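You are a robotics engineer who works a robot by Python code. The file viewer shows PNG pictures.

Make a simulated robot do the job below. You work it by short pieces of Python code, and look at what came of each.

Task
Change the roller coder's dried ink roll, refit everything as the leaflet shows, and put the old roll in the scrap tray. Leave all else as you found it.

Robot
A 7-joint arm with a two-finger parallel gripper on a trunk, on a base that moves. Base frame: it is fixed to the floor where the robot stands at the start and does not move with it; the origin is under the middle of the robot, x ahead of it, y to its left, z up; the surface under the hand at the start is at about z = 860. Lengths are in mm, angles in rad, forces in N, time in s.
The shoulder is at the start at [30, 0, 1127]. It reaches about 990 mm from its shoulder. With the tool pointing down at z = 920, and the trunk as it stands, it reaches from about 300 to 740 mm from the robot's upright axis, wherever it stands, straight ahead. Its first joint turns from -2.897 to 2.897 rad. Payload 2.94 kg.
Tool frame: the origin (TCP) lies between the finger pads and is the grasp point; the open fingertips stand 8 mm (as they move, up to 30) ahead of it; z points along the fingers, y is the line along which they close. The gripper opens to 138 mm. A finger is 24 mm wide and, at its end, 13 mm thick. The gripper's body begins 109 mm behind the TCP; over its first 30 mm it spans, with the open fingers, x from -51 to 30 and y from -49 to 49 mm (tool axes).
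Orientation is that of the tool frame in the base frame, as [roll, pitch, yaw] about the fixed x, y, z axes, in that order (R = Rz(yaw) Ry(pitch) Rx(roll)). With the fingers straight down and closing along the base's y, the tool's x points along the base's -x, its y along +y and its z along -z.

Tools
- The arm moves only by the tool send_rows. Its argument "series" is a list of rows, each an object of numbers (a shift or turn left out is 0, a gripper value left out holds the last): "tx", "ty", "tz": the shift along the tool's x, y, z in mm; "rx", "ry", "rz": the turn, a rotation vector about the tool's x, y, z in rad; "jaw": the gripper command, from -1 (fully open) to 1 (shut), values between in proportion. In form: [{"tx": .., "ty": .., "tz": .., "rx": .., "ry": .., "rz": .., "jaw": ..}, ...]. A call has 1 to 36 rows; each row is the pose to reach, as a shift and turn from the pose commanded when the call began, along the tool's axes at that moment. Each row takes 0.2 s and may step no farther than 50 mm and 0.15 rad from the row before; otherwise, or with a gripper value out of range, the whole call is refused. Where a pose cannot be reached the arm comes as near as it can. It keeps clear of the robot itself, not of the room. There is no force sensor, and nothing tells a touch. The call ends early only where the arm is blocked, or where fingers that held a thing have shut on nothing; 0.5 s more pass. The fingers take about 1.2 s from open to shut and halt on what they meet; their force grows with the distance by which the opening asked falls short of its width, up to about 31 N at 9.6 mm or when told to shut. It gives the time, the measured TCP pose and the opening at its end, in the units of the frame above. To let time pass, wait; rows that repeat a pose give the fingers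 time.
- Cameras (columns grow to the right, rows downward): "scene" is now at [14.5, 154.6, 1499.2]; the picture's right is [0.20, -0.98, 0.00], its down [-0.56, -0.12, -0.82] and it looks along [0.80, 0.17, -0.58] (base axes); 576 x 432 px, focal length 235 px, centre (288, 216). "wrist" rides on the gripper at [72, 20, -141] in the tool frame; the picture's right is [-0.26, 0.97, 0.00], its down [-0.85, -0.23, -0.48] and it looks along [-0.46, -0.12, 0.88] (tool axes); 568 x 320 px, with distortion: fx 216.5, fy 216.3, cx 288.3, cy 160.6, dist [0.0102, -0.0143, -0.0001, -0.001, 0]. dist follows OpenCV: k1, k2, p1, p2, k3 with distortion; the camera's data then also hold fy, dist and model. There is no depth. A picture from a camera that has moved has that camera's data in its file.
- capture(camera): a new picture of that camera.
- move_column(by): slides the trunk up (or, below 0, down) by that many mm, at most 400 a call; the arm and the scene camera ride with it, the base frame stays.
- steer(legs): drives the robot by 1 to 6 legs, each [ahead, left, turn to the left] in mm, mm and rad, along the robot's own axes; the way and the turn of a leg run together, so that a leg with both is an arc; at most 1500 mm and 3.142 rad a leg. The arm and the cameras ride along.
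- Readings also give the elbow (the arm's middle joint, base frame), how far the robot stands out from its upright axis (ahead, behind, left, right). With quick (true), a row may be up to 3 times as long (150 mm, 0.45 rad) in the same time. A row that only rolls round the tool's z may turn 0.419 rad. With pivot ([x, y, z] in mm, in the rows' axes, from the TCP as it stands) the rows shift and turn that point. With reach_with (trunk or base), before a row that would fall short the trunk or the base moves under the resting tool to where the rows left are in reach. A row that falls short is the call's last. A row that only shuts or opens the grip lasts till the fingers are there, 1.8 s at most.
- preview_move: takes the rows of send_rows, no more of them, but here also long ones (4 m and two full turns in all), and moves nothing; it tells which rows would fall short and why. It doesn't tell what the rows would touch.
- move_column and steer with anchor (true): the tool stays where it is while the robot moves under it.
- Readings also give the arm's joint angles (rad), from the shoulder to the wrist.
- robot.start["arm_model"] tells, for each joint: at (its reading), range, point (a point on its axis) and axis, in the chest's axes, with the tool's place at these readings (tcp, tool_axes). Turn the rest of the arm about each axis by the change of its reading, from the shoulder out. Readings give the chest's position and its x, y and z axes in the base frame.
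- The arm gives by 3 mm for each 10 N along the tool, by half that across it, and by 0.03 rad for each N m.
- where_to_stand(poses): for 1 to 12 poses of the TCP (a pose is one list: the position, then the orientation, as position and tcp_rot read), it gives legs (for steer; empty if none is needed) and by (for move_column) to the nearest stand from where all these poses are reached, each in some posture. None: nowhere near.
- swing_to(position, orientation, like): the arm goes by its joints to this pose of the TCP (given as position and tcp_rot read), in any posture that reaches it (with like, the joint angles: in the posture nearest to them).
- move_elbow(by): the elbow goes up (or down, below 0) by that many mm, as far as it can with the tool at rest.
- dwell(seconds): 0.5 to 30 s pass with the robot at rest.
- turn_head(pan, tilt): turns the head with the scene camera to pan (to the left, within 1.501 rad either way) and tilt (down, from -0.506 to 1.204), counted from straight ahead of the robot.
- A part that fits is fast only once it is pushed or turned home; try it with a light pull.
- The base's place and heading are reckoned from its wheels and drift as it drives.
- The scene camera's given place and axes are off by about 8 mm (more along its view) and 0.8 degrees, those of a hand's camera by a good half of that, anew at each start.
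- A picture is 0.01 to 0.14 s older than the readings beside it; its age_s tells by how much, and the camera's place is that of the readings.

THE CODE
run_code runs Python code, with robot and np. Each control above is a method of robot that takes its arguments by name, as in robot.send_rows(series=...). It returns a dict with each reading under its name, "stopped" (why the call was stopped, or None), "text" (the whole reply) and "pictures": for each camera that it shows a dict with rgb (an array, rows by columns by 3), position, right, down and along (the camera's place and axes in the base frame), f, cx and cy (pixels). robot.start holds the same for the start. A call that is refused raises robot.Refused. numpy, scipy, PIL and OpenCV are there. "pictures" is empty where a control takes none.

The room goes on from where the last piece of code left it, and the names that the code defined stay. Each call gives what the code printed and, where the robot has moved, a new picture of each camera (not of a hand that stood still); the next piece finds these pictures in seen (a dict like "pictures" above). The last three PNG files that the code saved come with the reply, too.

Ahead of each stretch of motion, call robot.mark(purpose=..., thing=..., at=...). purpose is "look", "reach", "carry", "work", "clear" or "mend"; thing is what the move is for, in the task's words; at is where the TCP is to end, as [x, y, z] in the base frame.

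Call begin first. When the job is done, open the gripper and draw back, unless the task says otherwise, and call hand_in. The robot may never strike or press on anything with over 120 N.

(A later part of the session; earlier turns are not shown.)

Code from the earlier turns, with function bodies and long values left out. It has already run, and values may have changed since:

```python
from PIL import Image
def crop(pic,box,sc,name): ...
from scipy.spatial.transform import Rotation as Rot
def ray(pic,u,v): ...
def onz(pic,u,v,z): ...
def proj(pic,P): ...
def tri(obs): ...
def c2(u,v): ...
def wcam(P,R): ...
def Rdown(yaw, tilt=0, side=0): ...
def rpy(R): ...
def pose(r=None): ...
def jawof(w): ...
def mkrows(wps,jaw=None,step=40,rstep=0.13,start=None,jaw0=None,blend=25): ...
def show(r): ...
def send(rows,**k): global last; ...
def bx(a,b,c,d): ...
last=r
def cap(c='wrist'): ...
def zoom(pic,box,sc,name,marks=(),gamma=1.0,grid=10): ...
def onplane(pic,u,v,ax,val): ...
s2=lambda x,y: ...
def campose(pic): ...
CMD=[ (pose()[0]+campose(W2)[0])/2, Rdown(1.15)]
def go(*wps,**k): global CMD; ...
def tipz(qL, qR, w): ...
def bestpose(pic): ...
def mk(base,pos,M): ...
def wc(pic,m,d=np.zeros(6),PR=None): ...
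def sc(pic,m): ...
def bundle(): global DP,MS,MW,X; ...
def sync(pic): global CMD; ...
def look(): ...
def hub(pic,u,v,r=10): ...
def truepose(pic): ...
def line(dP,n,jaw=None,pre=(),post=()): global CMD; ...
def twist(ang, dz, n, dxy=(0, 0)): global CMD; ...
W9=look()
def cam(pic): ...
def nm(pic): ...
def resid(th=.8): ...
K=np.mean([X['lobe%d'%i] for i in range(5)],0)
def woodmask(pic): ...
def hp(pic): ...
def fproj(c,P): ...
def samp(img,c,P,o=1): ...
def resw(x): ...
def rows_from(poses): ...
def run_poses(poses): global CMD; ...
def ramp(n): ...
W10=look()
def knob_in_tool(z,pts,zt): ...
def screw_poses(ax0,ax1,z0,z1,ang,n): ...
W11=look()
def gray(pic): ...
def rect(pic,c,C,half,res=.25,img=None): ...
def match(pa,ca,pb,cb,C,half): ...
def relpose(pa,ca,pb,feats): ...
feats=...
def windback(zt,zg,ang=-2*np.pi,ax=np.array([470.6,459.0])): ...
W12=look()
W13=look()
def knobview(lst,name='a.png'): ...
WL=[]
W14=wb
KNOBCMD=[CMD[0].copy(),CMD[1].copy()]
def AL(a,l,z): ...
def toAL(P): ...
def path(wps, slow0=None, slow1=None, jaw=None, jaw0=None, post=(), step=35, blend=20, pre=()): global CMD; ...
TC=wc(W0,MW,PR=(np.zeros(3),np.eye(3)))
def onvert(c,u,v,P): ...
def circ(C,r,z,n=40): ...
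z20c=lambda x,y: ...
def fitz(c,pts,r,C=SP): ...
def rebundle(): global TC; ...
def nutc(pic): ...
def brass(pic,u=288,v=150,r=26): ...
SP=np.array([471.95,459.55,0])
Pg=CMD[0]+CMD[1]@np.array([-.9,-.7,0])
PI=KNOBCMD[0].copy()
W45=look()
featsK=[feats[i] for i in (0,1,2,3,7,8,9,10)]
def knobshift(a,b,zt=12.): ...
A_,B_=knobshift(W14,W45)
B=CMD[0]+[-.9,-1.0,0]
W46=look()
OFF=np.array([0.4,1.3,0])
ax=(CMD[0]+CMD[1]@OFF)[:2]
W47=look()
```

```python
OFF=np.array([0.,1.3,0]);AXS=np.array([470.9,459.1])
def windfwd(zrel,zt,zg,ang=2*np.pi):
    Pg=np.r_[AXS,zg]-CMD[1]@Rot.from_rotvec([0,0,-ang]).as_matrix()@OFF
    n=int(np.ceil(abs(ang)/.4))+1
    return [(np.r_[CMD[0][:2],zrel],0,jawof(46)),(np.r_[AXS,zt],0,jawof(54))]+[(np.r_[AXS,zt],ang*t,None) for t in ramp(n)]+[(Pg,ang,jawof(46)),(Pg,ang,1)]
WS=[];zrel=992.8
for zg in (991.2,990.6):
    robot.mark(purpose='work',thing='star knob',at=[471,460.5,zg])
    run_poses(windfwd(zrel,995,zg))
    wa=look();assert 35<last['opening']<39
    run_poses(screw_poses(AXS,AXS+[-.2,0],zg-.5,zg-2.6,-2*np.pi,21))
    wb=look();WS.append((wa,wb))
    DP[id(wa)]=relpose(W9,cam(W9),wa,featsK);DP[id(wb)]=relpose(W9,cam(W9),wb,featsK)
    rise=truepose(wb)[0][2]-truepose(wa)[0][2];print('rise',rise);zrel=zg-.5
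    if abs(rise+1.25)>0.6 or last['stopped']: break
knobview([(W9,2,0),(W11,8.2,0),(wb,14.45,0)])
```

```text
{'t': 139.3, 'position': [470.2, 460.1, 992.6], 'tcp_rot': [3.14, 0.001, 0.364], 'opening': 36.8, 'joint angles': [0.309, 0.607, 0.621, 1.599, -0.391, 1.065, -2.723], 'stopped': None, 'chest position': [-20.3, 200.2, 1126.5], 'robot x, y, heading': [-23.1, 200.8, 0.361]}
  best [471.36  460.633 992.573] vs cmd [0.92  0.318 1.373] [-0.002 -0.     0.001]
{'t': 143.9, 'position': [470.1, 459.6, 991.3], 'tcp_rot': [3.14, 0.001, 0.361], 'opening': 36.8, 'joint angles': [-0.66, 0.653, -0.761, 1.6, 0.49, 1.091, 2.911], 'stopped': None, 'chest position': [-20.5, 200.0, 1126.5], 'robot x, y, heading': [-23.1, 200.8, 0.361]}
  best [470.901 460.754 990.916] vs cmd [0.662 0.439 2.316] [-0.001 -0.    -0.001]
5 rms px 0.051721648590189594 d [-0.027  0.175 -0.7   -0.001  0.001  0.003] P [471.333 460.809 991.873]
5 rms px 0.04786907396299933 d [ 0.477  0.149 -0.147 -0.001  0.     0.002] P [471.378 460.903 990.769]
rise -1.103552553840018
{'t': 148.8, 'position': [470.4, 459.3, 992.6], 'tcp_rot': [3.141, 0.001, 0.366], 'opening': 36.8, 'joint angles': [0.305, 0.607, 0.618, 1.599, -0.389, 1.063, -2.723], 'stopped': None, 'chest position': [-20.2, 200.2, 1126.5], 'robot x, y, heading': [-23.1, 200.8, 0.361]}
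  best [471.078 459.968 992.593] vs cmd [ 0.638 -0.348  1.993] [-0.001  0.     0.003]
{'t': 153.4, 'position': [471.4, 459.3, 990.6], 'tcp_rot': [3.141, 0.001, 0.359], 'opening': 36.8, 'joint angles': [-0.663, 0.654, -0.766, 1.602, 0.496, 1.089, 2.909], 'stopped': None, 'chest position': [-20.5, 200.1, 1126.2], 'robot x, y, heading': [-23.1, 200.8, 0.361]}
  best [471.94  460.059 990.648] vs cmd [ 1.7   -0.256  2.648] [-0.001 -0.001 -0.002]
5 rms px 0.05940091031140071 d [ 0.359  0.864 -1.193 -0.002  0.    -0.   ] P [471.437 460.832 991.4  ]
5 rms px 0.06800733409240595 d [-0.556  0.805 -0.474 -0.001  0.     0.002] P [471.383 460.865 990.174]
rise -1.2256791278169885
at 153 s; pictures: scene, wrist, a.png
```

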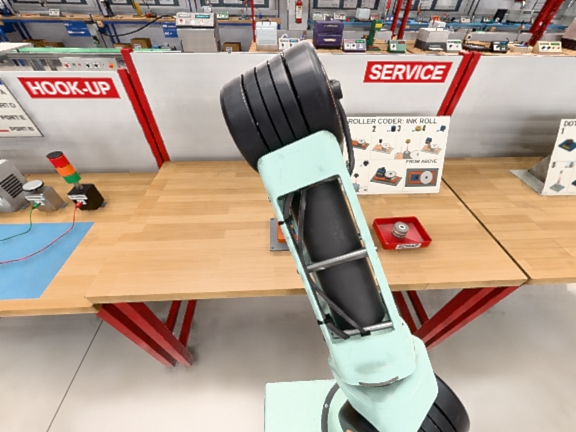

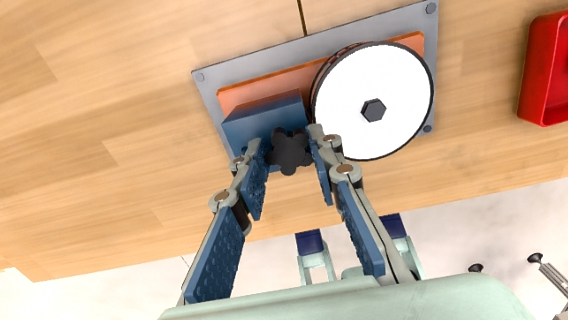

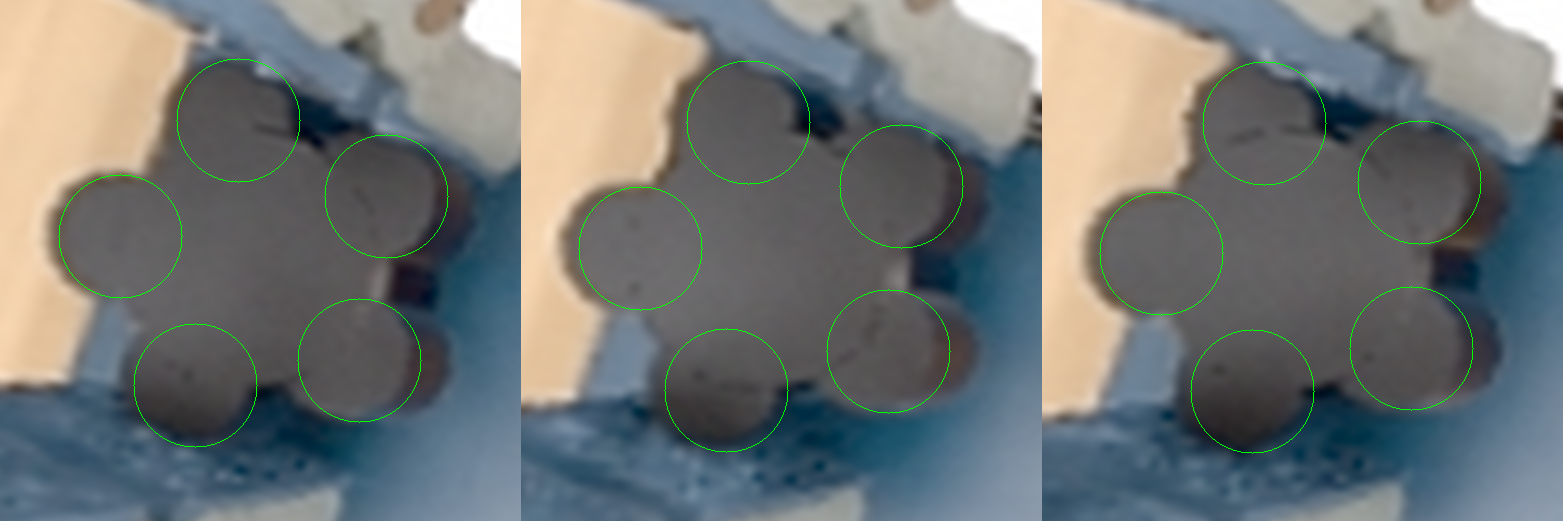

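```python
def knobh(w,ang):
    # height of knob top above K, from the outline of the two lobes seen against the wood
    c=cam(w);lin=(w['rgb'][...,0]/255.)**2.2;pts=[]
    cs=[SP+14.1*np.array([np.cos(ang+.049+i*2*np.pi/5),np.sin(ang+.049+i*2*np.pi/5),0]) for i in range(5)]
    C=min(cs,key=lambda q:q[0]);rs=[];ths=np.radians(np.arange(120,245,6))
    for th in ths:
        r=np.arange(2.5,13,.05);Q=C+np.outer(r,[np.cos(th),np.sin(th),0]);Q[:,2]=K[2];v=samp(lin,c,Q,3)
        lo=v[:20].mean();i0=np.argmax(v>lo+.25);hi=np.median(v[i0+35:i0+60]);i=np.argmax(v>(lo+hi)/2);rs.append(r[i])
    rs=np.array(rs);return rs[5:-5].mean()
for w in (W11,W12,WL[0][0],WL[1][0]): DP[id(w)]=relpose(W9,cam(W9),w,featsK)
for n,w,a in [('0.32',W9,2),('0.32',W10,2),('1.3',W11,8.2),('1.3',W12,8.2),('2.3',W13,14.45),('2.3',WL[0][0],14.45),('3.3',WL[0][1],14.45),('3.3',WL[1][0],14.45),('start',W46,14.45),('-1',W47,14.45),('-1',WS[0][0],14.45),('-2',WS[0][1],14.45),('-2',WS[1][0],14.45),('-3',WS[1][1],14.45)]:
    print(n,round(knobh(w,a),2))
```

```text
6 rms px 0.056648090332432025 d [-0.241  0.067 -0.076 -0.001 -0.001  0.   ] P [471.376 460.848 992.576]
5 rms px 0.07437584543384217 d [ 0.293  0.053  0.136 -0.    -0.     0.001] P [470.83  460.522 991.461]
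5 rms px 0.11452996401202574 d [ 0.296  0.95   0.32  -0.     0.     0.002] P [470.992 460.669 992.566]
5 rms px 0.16085155581119415 d [ 0.235  0.047 -0.274 -0.001  0.001  0.001] P [471.189 460.77  992.99 ]
0.32 7.76
0.32 7.7
1.3 8.43
1.3 8.46
2.3 9.07
numpy/_core/fromnumeric.py:3860: RuntimeWarning: Mean of empty slice.
  return _methods._mean(a, axis=axis, dtype=dtype,
numpy/_core/_methods.py:144: RuntimeWarning: invalid value encountered in scalar divide
  ret = ret.dtype.type(ret / rcount)
2.3 9.25
3.3 9.69
3.3 10.0
start 10.28
-1 9.52
-1 9.58
-2 8.93
-2 8.85
-3 8.12
at 153 s; pictures: none, as the robot has not moved
```

```python
robot.mark(purpose='work',thing='star knob',at=[471,460.5,990])
run_poses(windfwd(990.,995,990.2))
W50=look();assert 35<last['opening']<39
print(robot.preview_move(series=rows_from(screw_poses(AXS,AXS,990,988,-6.7,22)))['text'])
run_poses(screw_poses(AXS,AXS+[-.2,0],989.7,988.,-5.6,18));done=5.6
def lagz(): return Rot.from_matrix(pose()[1]@CMD[1].T).as_rotvec()[2]
print(done,lagz(),last['opening'])
while done<6.3 and lagz()<.012 and last['opening']<37.4 and not last['stopped']:
    run_poses(screw_poses(AXS+[-.2,0],AXS+[-.2,0],988,988.,-.25,2));done+=.25
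    print(done,lagz(),last['opening'])
W51=look()
z51=zoom(W51,(220,70,400,230),6,'a.png')
```

```text
{'t': 158.1, 'position': [469.8, 459.7, 990.5], 'tcp_rot': [-3.138, 0.003, 0.37], 'opening': 36.8, 'joint angles': [0.284, 0.6, 0.583, 1.597, -0.36, 1.056, -2.751], 'stopped': None, 'chest position': [-20.3, 200.2, 1126.3], 'robot x, y, heading': [-23.1, 200.8, 0.361]}
  best [471.273 460.665 991.191] vs cmd [0.833 0.349 0.991] [0.002 0.003 0.006]
every row is in reach
{'t': 162.1, 'position': [470.7, 459.4, 989.9], 'tcp_rot': [-3.137, 0.0, 1.044], 'opening': 36.8, 'joint angles': [-0.562, 0.607, -0.613, 1.602, 0.389, 1.059, 2.3], 'stopped': None, 'chest position': [-20.1, 200.3, 1126.3], 'robot x, y, heading': [-23.1, 200.8, 0.361]}
5.6 -0.0012220370826359571 36.8
{'t': 162.8, 'position': [470.9, 459.6, 989.9], 'tcp_rot': [-3.138, 0.001, 0.797], 'opening': 36.8, 'joint angles': [-0.611, 0.628, -0.686, 1.6, 0.442, 1.075, 2.51], 'stopped': None, 'chest position': [-20.0, 200.2, 1126.0], 'robot x, y, heading': [-23.0, 200.8, 0.361]}
5.85 0.0017761623820511361 36.8
{'t': 163.5, 'position': [471.1, 459.7, 989.8], 'tcp_rot': [-3.136, 0.001, 0.543], 'opening': 36.8, 'joint angles': [-0.644, 0.646, -0.74, 1.6, 0.482, 1.087, 2.733], 'stopped': None, 'chest position': [-20.1, 200.1, 1126.0], 'robot x, y, heading': [-23.1, 200.8, 0.361]}
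6.1 -0.002224829580541028 36.8
{'t': 164.2, 'position': [471.1, 460.3, 990.0], 'tcp_rot': [-3.137, 0.001, 0.303], 'opening': 36.8, 'joint angles': [-0.675, 0.665, -0.792, 1.6, 0.522, 1.098, 2.951], 'stopped': None, 'chest position': [-20.1, 200.1, 1126.0], 'robot x, y, heading': [-23.0, 200.8, 0.359]}
6.35 0.0077756501230252855 36.8
  best [471.772 460.992 990.312] vs cmd [1.45  0.648 2.312] [0.004 0.001 0.006]
at 164 s; pictures: scene, wrist, a.png
```

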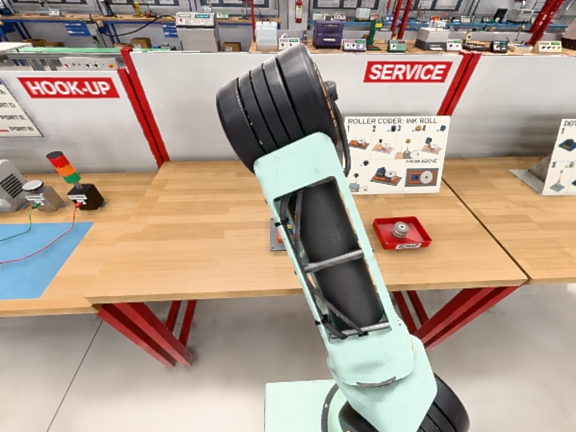

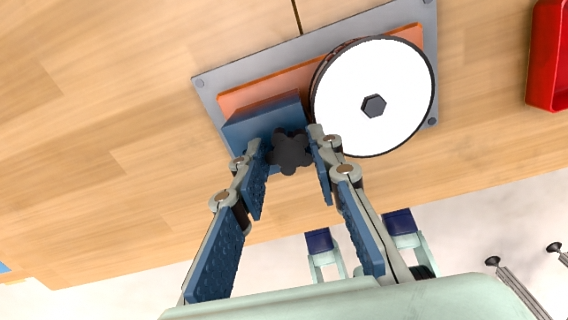

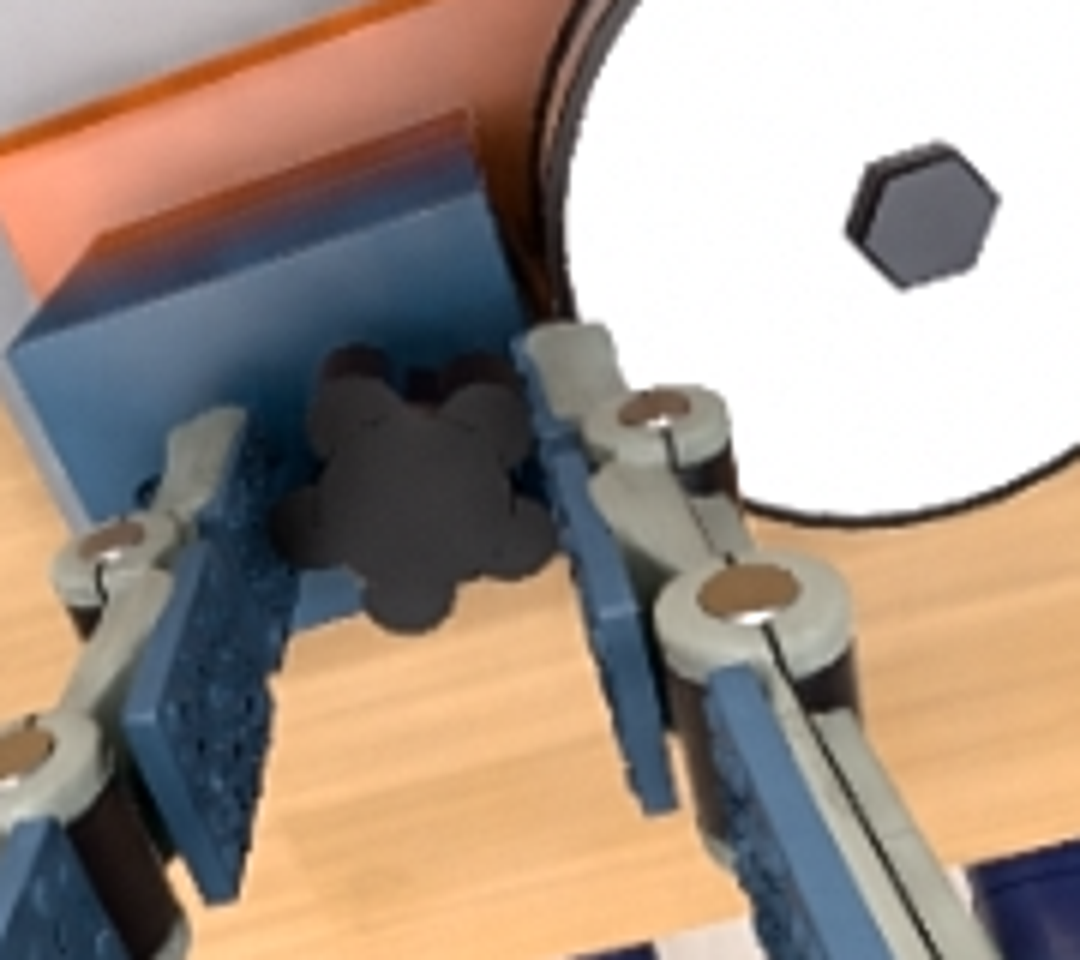

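```python
DP[id(W51)]=relpose(W9,cam(W9),W51,featsK);print('outline',knobh(W51,14.45-6.35),'(7.5 = as found)')
run_poses(screw_poses(AXS+[-.2,0],AXS+[-.2,0],988,988.3,-.12,2));done+=.12
print(done,lagz(),last['opening'])
W52=look();DP[id(W52)]=relpose(W9,cam(W9),W52,featsK)
knobview([(W50,14.45,1.25),(W51,14.45-6.35,0),(W52,14.45-6.47,0)])
```

```text
5 rms px 0.06898094688262876 d [ 0.026  0.022 -0.645 -0.001 -0.     0.001] P [471.797 461.014 989.667]
outline 7.55909090909089 (7.5 = as found)
{'t': 164.8, 'position': [471.2, 460.3, 990.0], 'tcp_rot': [-3.137, -0.001, 0.182], 'opening': 36.8, 'joint angles': [-0.744, 0.712, -0.911, 1.602, 0.614, 1.133, 3.002], 'stopped': None, 'chest position': [-20.1, 200.3, 1125.7], 'robot x, y, heading': [-23.1, 200.8, 0.359]}
6.47 0.006780244617663737 36.8
  best [471.103 460.973 989.884] vs cmd [0.63  0.593 1.584] [0.005 0.    0.008]
5 rms px 0.16002964842449205 d [ 0.874  0.245 -0.275 -0.002 -0.     0.003] P [471.978 461.218 989.609]
at 165 s; pictures: scene, wrist, a.png
```

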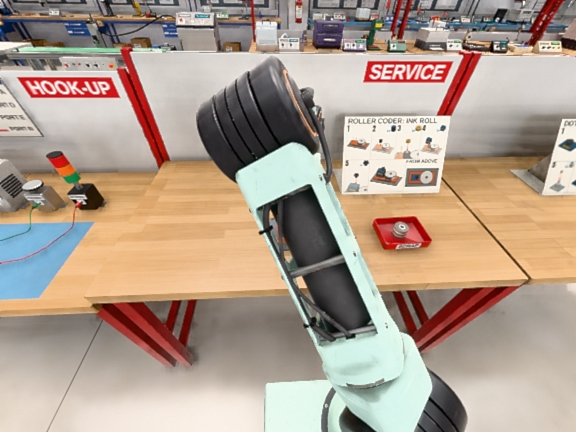

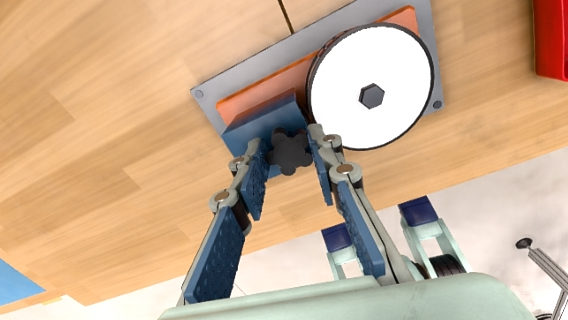

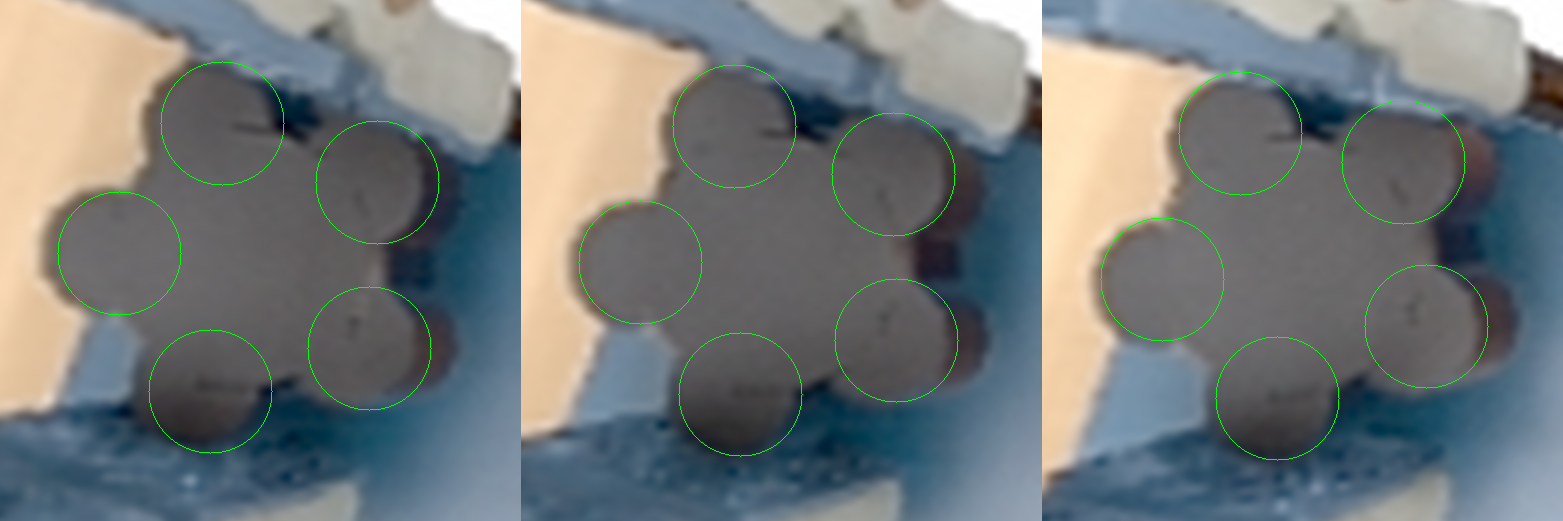

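```python
AXS=np.array([471.0,459.3])
run_poses(windfwd(989.5,995,989.8,ang=4*np.pi/5))
W53=look();assert 35<last['opening']<39
l0=lagz();o0=last['opening'];extra=0
while extra<.85 and lagz()-l0<.013 and last['opening']<o0+.5 and not last['stopped']:
    run_poses(screw_poses(AXS,AXS,989.5,989.5,-.15,2));extra+=.15
    print(extra,lagz()-l0,last['opening'])
W54=look()
z53=zoom(W53,(220,70,400,230),6,'a.png');z54=zoom(W54,(220,70,400,230),6,'b.png')
```

```text
{'t': 168.1, 'position': [470.6, 457.2, 990.6], 'tcp_rot': [-3.138, 0.003, 2.687], 'opening': 37.1, 'joint angles': [-0.405, 0.555, -0.38, 1.606, 0.227, 1.026, 0.775], 'stopped': None, 'chest position': [-20.5, 200.1, 1125.8], 'robot x, y, heading': [-23.1, 200.8, 0.361]}
  best [470.318 457.91  990.926] vs cmd [-0.113 -0.221  1.126] [-0.004 -0.001 -0.001]
{'t': 168.9, 'position': [470.5, 457.3, 990.6], 'tcp_rot': [-3.139, 0.003, 2.554], 'opening': 37.1, 'joint angles': [-0.426, 0.56, -0.408, 1.604, 0.244, 1.03, 0.897], 'stopped': None, 'chest position': [-20.5, 200.1, 1125.8], 'robot x, y, heading': [-23.1, 200.8, 0.361]}
0.15 0.017001476956052093 37.1
  best [470.217 458.101 990.53 ] vs cmd [-0.046 -0.129  1.03 ] [-0.003 -0.     0.015]
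at 169 s; pictures: scene, wrist, a.png, b.png
```

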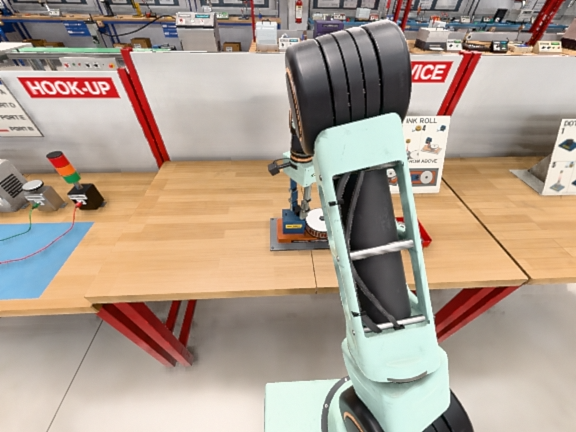

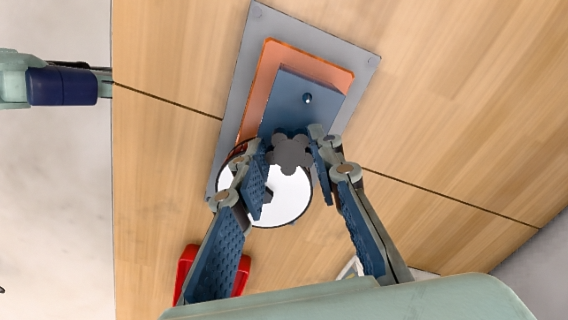

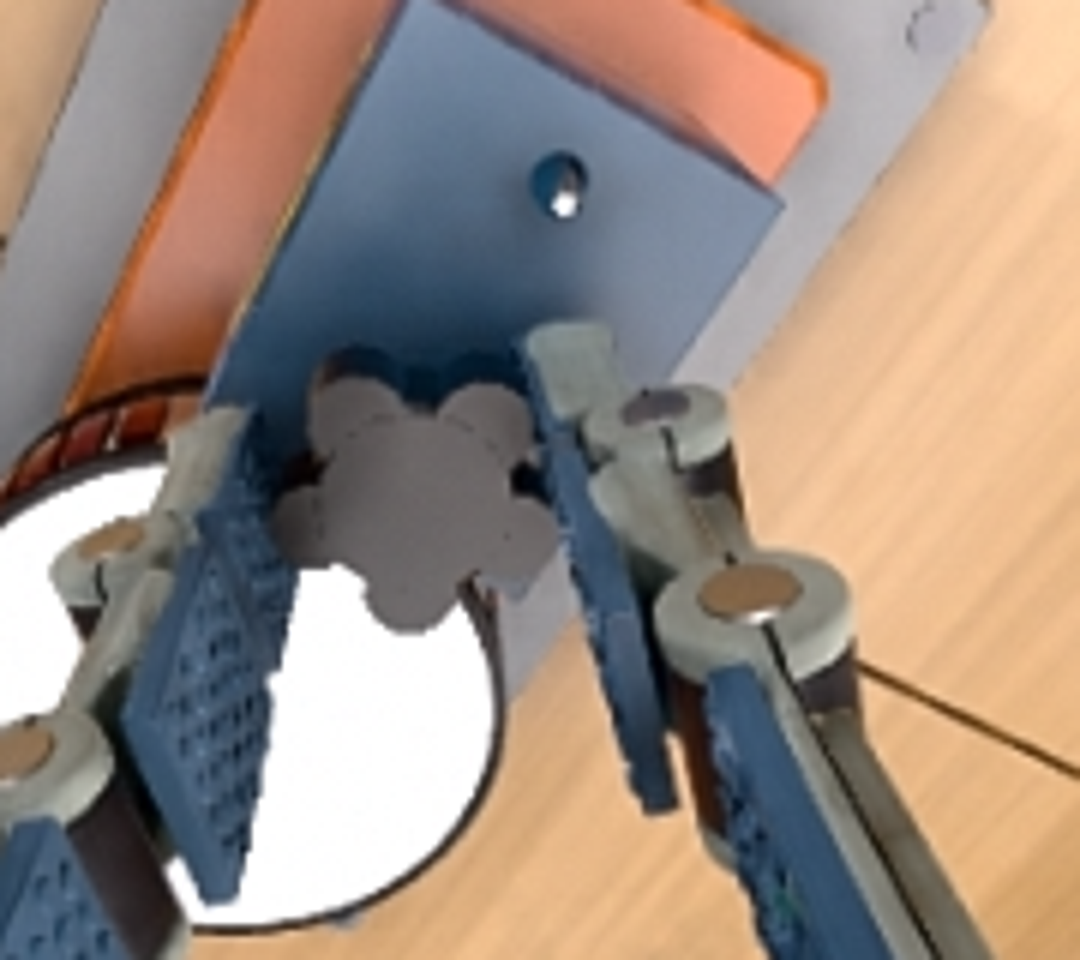

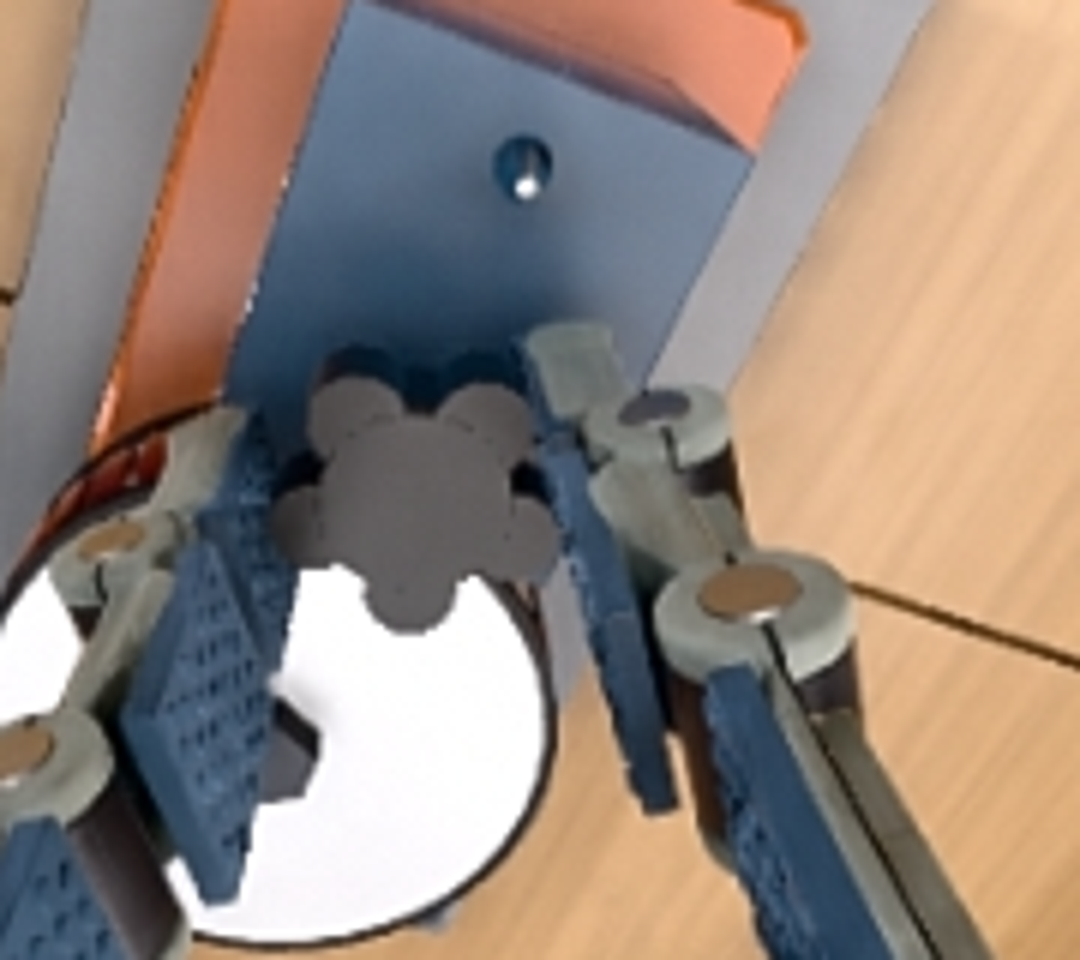

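```python
run_poses(screw_poses(AXS,AXS,989.5,989.5,-.04,2))
print(lagz()-l0,last['opening'])
W55=look();z55=zoom(W55,(220,70,400,230),6,'a.png')
```

```text
{'t': 169.5, 'position': [470.5, 457.4, 990.6], 'tcp_rot': [-3.14, 0.002, 2.52], 'opening': 37.1, 'joint angles': [-0.429, 0.56, -0.415, 1.604, 0.25, 1.03, 0.929], 'stopped': None, 'chest position': [-20.5, 200.1, 1125.8], 'robot x, y, heading': [-23.1, 200.8, 0.361]}
0.02300378188183326 37.1
  best [470.096 458.366 990.301] vs cmd [-0.124  0.107  0.801] [-0.002 -0.     0.02 ]
at 169 s; pictures: scene, wrist, a.png
```

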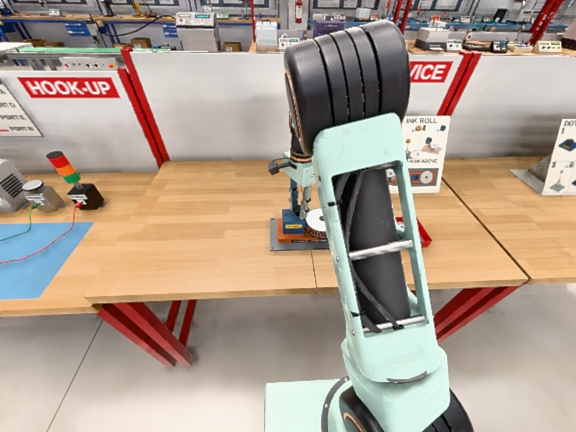

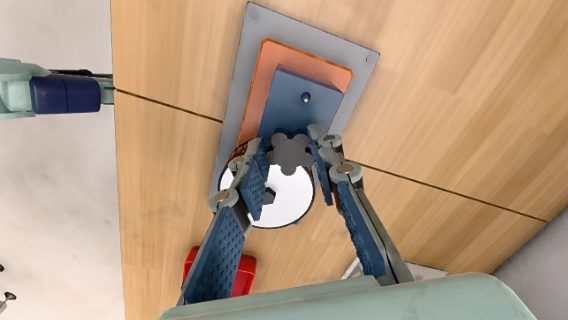

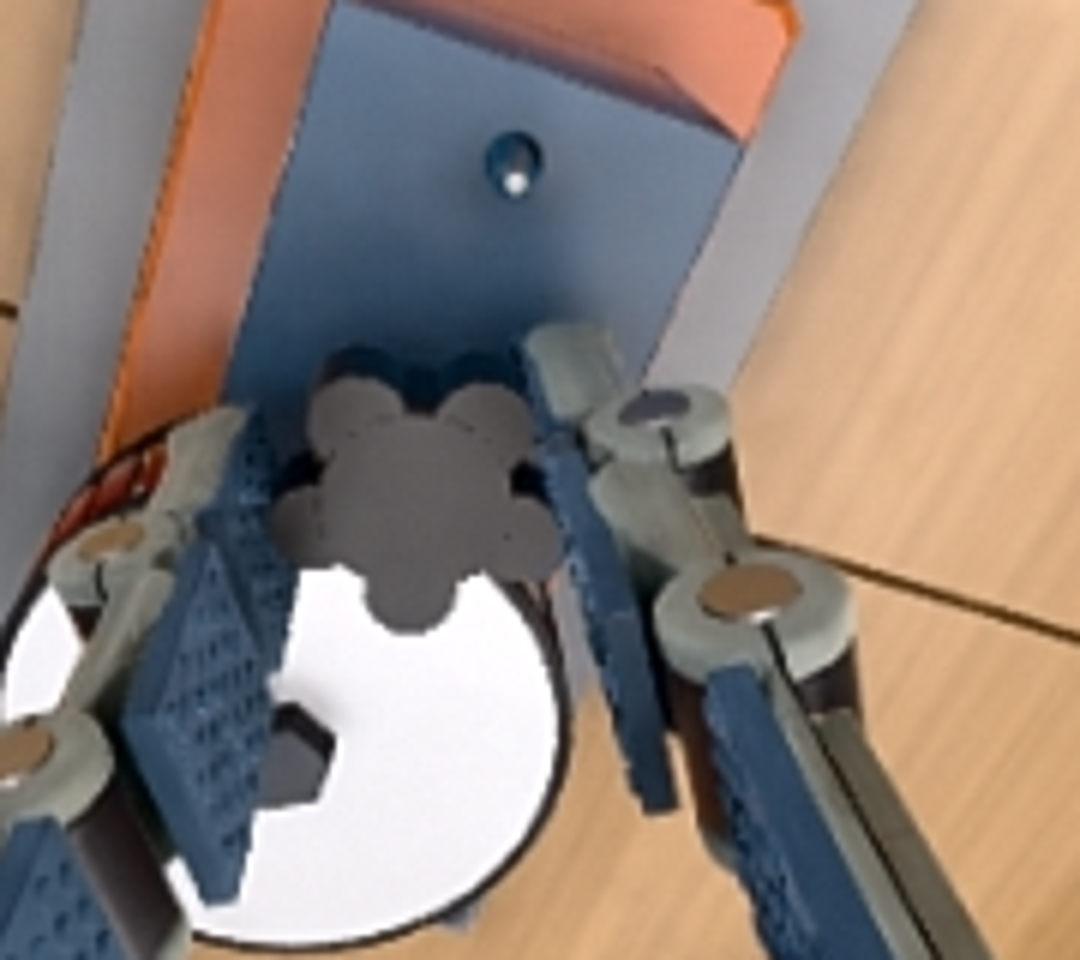

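```python
z0=last['position'][2]
line([0,0,5.5],2)
held=last['position'][2]-z0<1.2 and last['opening']>35;print('held',held,last['position'][2]-z0)
if held:
    PE=AL(-90,-20,1085)
    robot.mark(purpose='clear',thing='star knob',at=PE.tolist())
    send([{'jaw':jawof(46)},{'jaw':jawof(58)}])
    yaw=rpy(CMD[1])[2]-np.pi
    path([(AL(-15,-3,1055),Rdown(yaw+.15)),(PE,Rdown(yaw+.6))],slow0=(30,2),jaw=-1,jaw0=jawof(58))
    W56=look();S6=cap('scene')
    zoom(W56,(130,0,480,300),4,'a.png');zoom(S6,(225,190,445,280),6,'b.png')
```

```text
{'t': 170.0, 'position': [470.5, 457.4, 990.6], 'tcp_rot': [-3.139, 0.002, 2.508], 'opening': 37.1, 'joint angles': [-0.431, 0.559, -0.417, 1.606, 0.25, 1.031, 0.937], 'stopped': None, 'chest position': [-20.1, 200.9, 1124.6], 'robot x, y, heading': [-23.1, 200.8, 0.361]}
held True 0.0
{'t': 171.0, 'position': [471.6, 459.0, 994.7], 'tcp_rot': [-3.137, -0.002, 2.502], 'opening': 57.8, 'joint angles': [-0.431, 0.559, -0.419, 1.592, 0.25, 1.049, 0.944], 'stopped': None, 'chest position': [-20.8, 200.4, 1125.8], 'robot x, y, heading': [-23.1, 200.8, 0.361]}
8 rows
{'t': 173.1, 'position': [394.6, 409.0, 1086.1], 'tcp_rot': [3.138, -0.005, 3.106], 'opening': 138.0, 'joint angles': [-0.414, 0.206, -0.351, 1.806, 0.082, 1.145, 0.433], 'stopped': None, 'chest position': [-20.6, 200.5, 1125.8], 'robot x, y, heading': [-23.1, 200.8, 0.361]}
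  best [ 394.4    408.542 1086.014] vs cmd [-0.468 -0.35   1.014] [0.004 0.006 0.008]
at 173 s; pictures: scene, wrist, a.png, b.png
```

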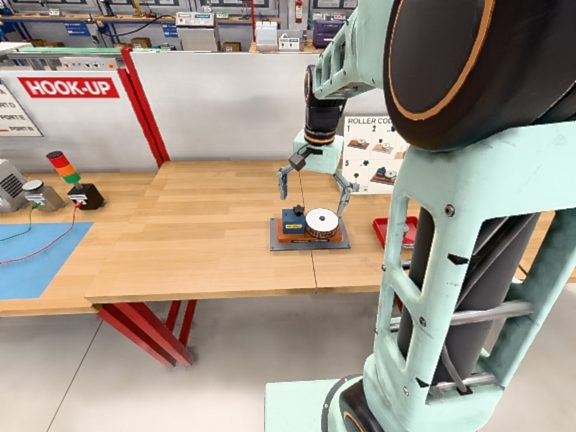

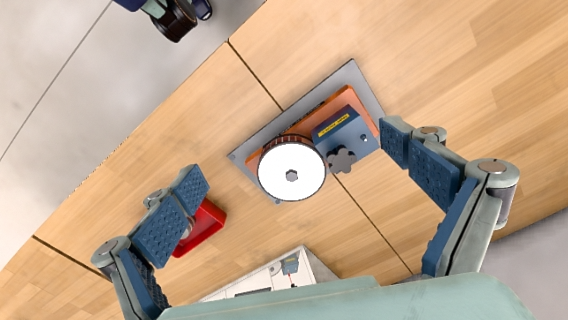

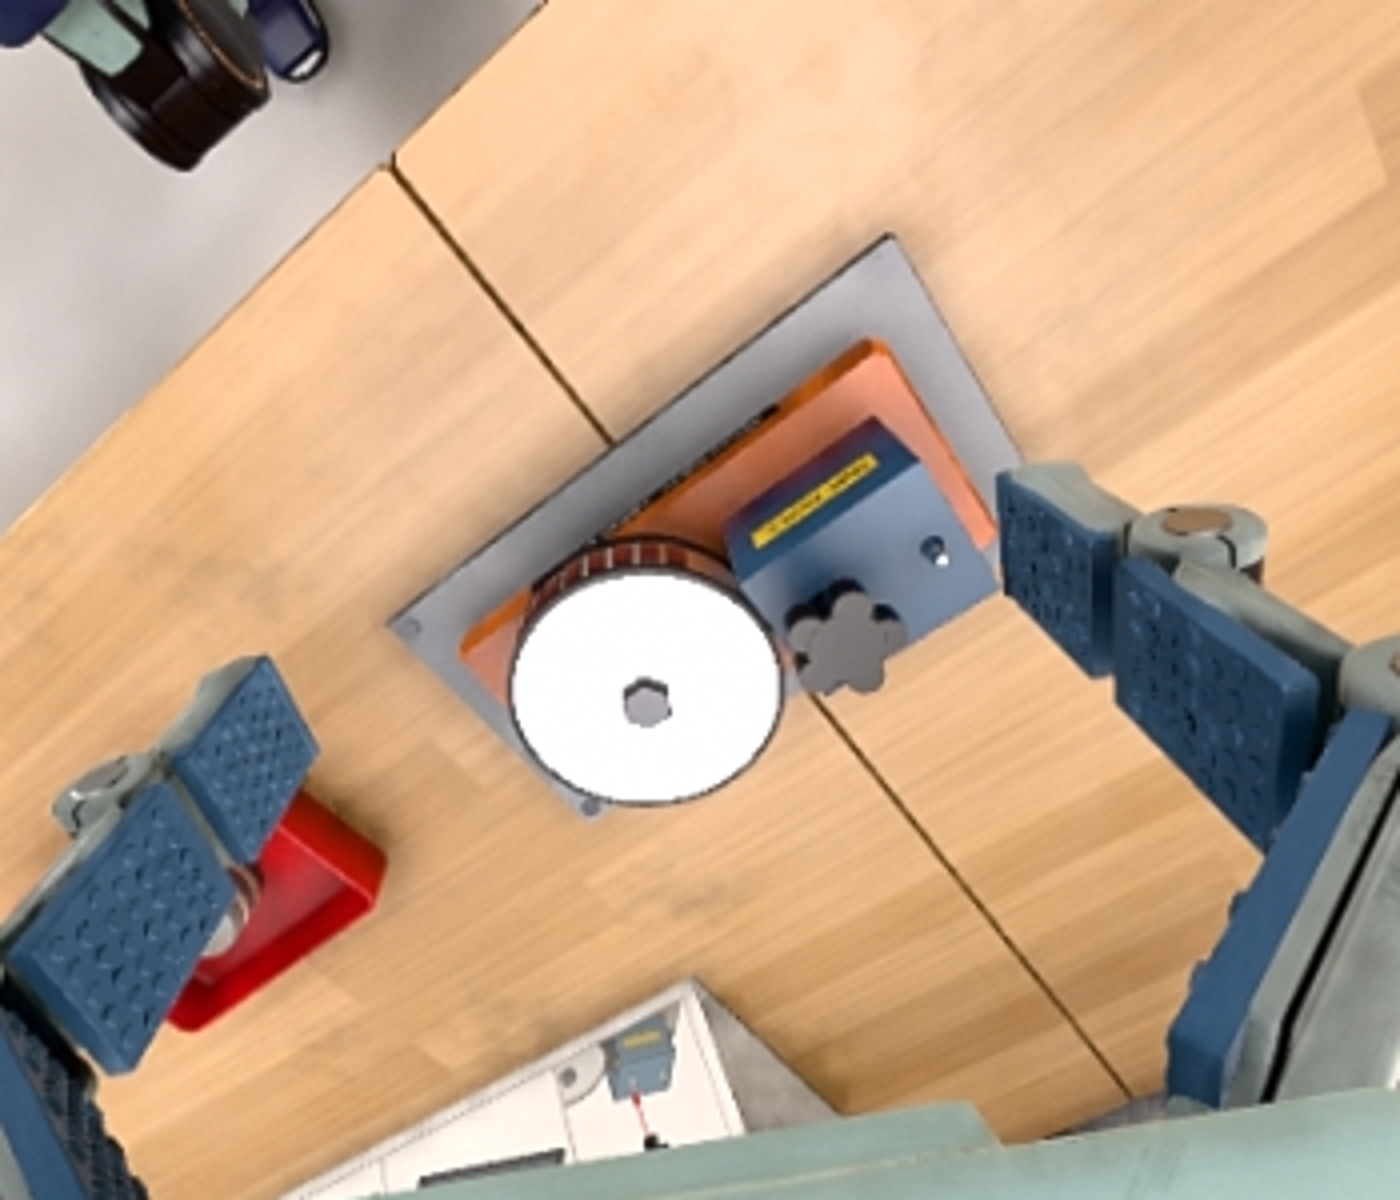

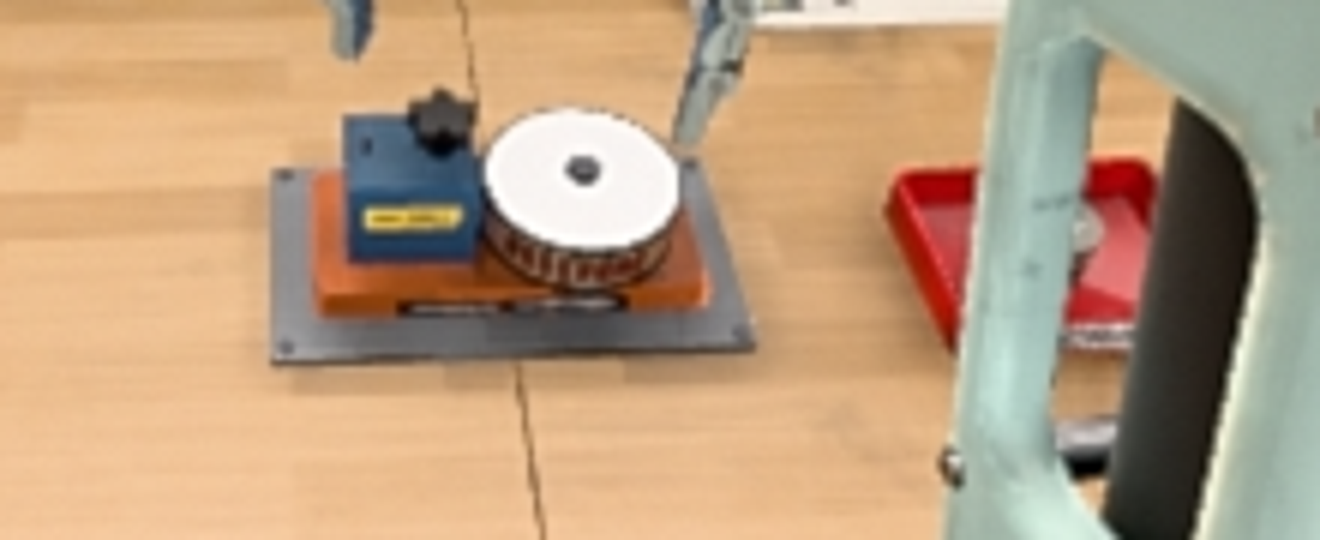

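Request:
hand_in()

```text
Handed in.
```

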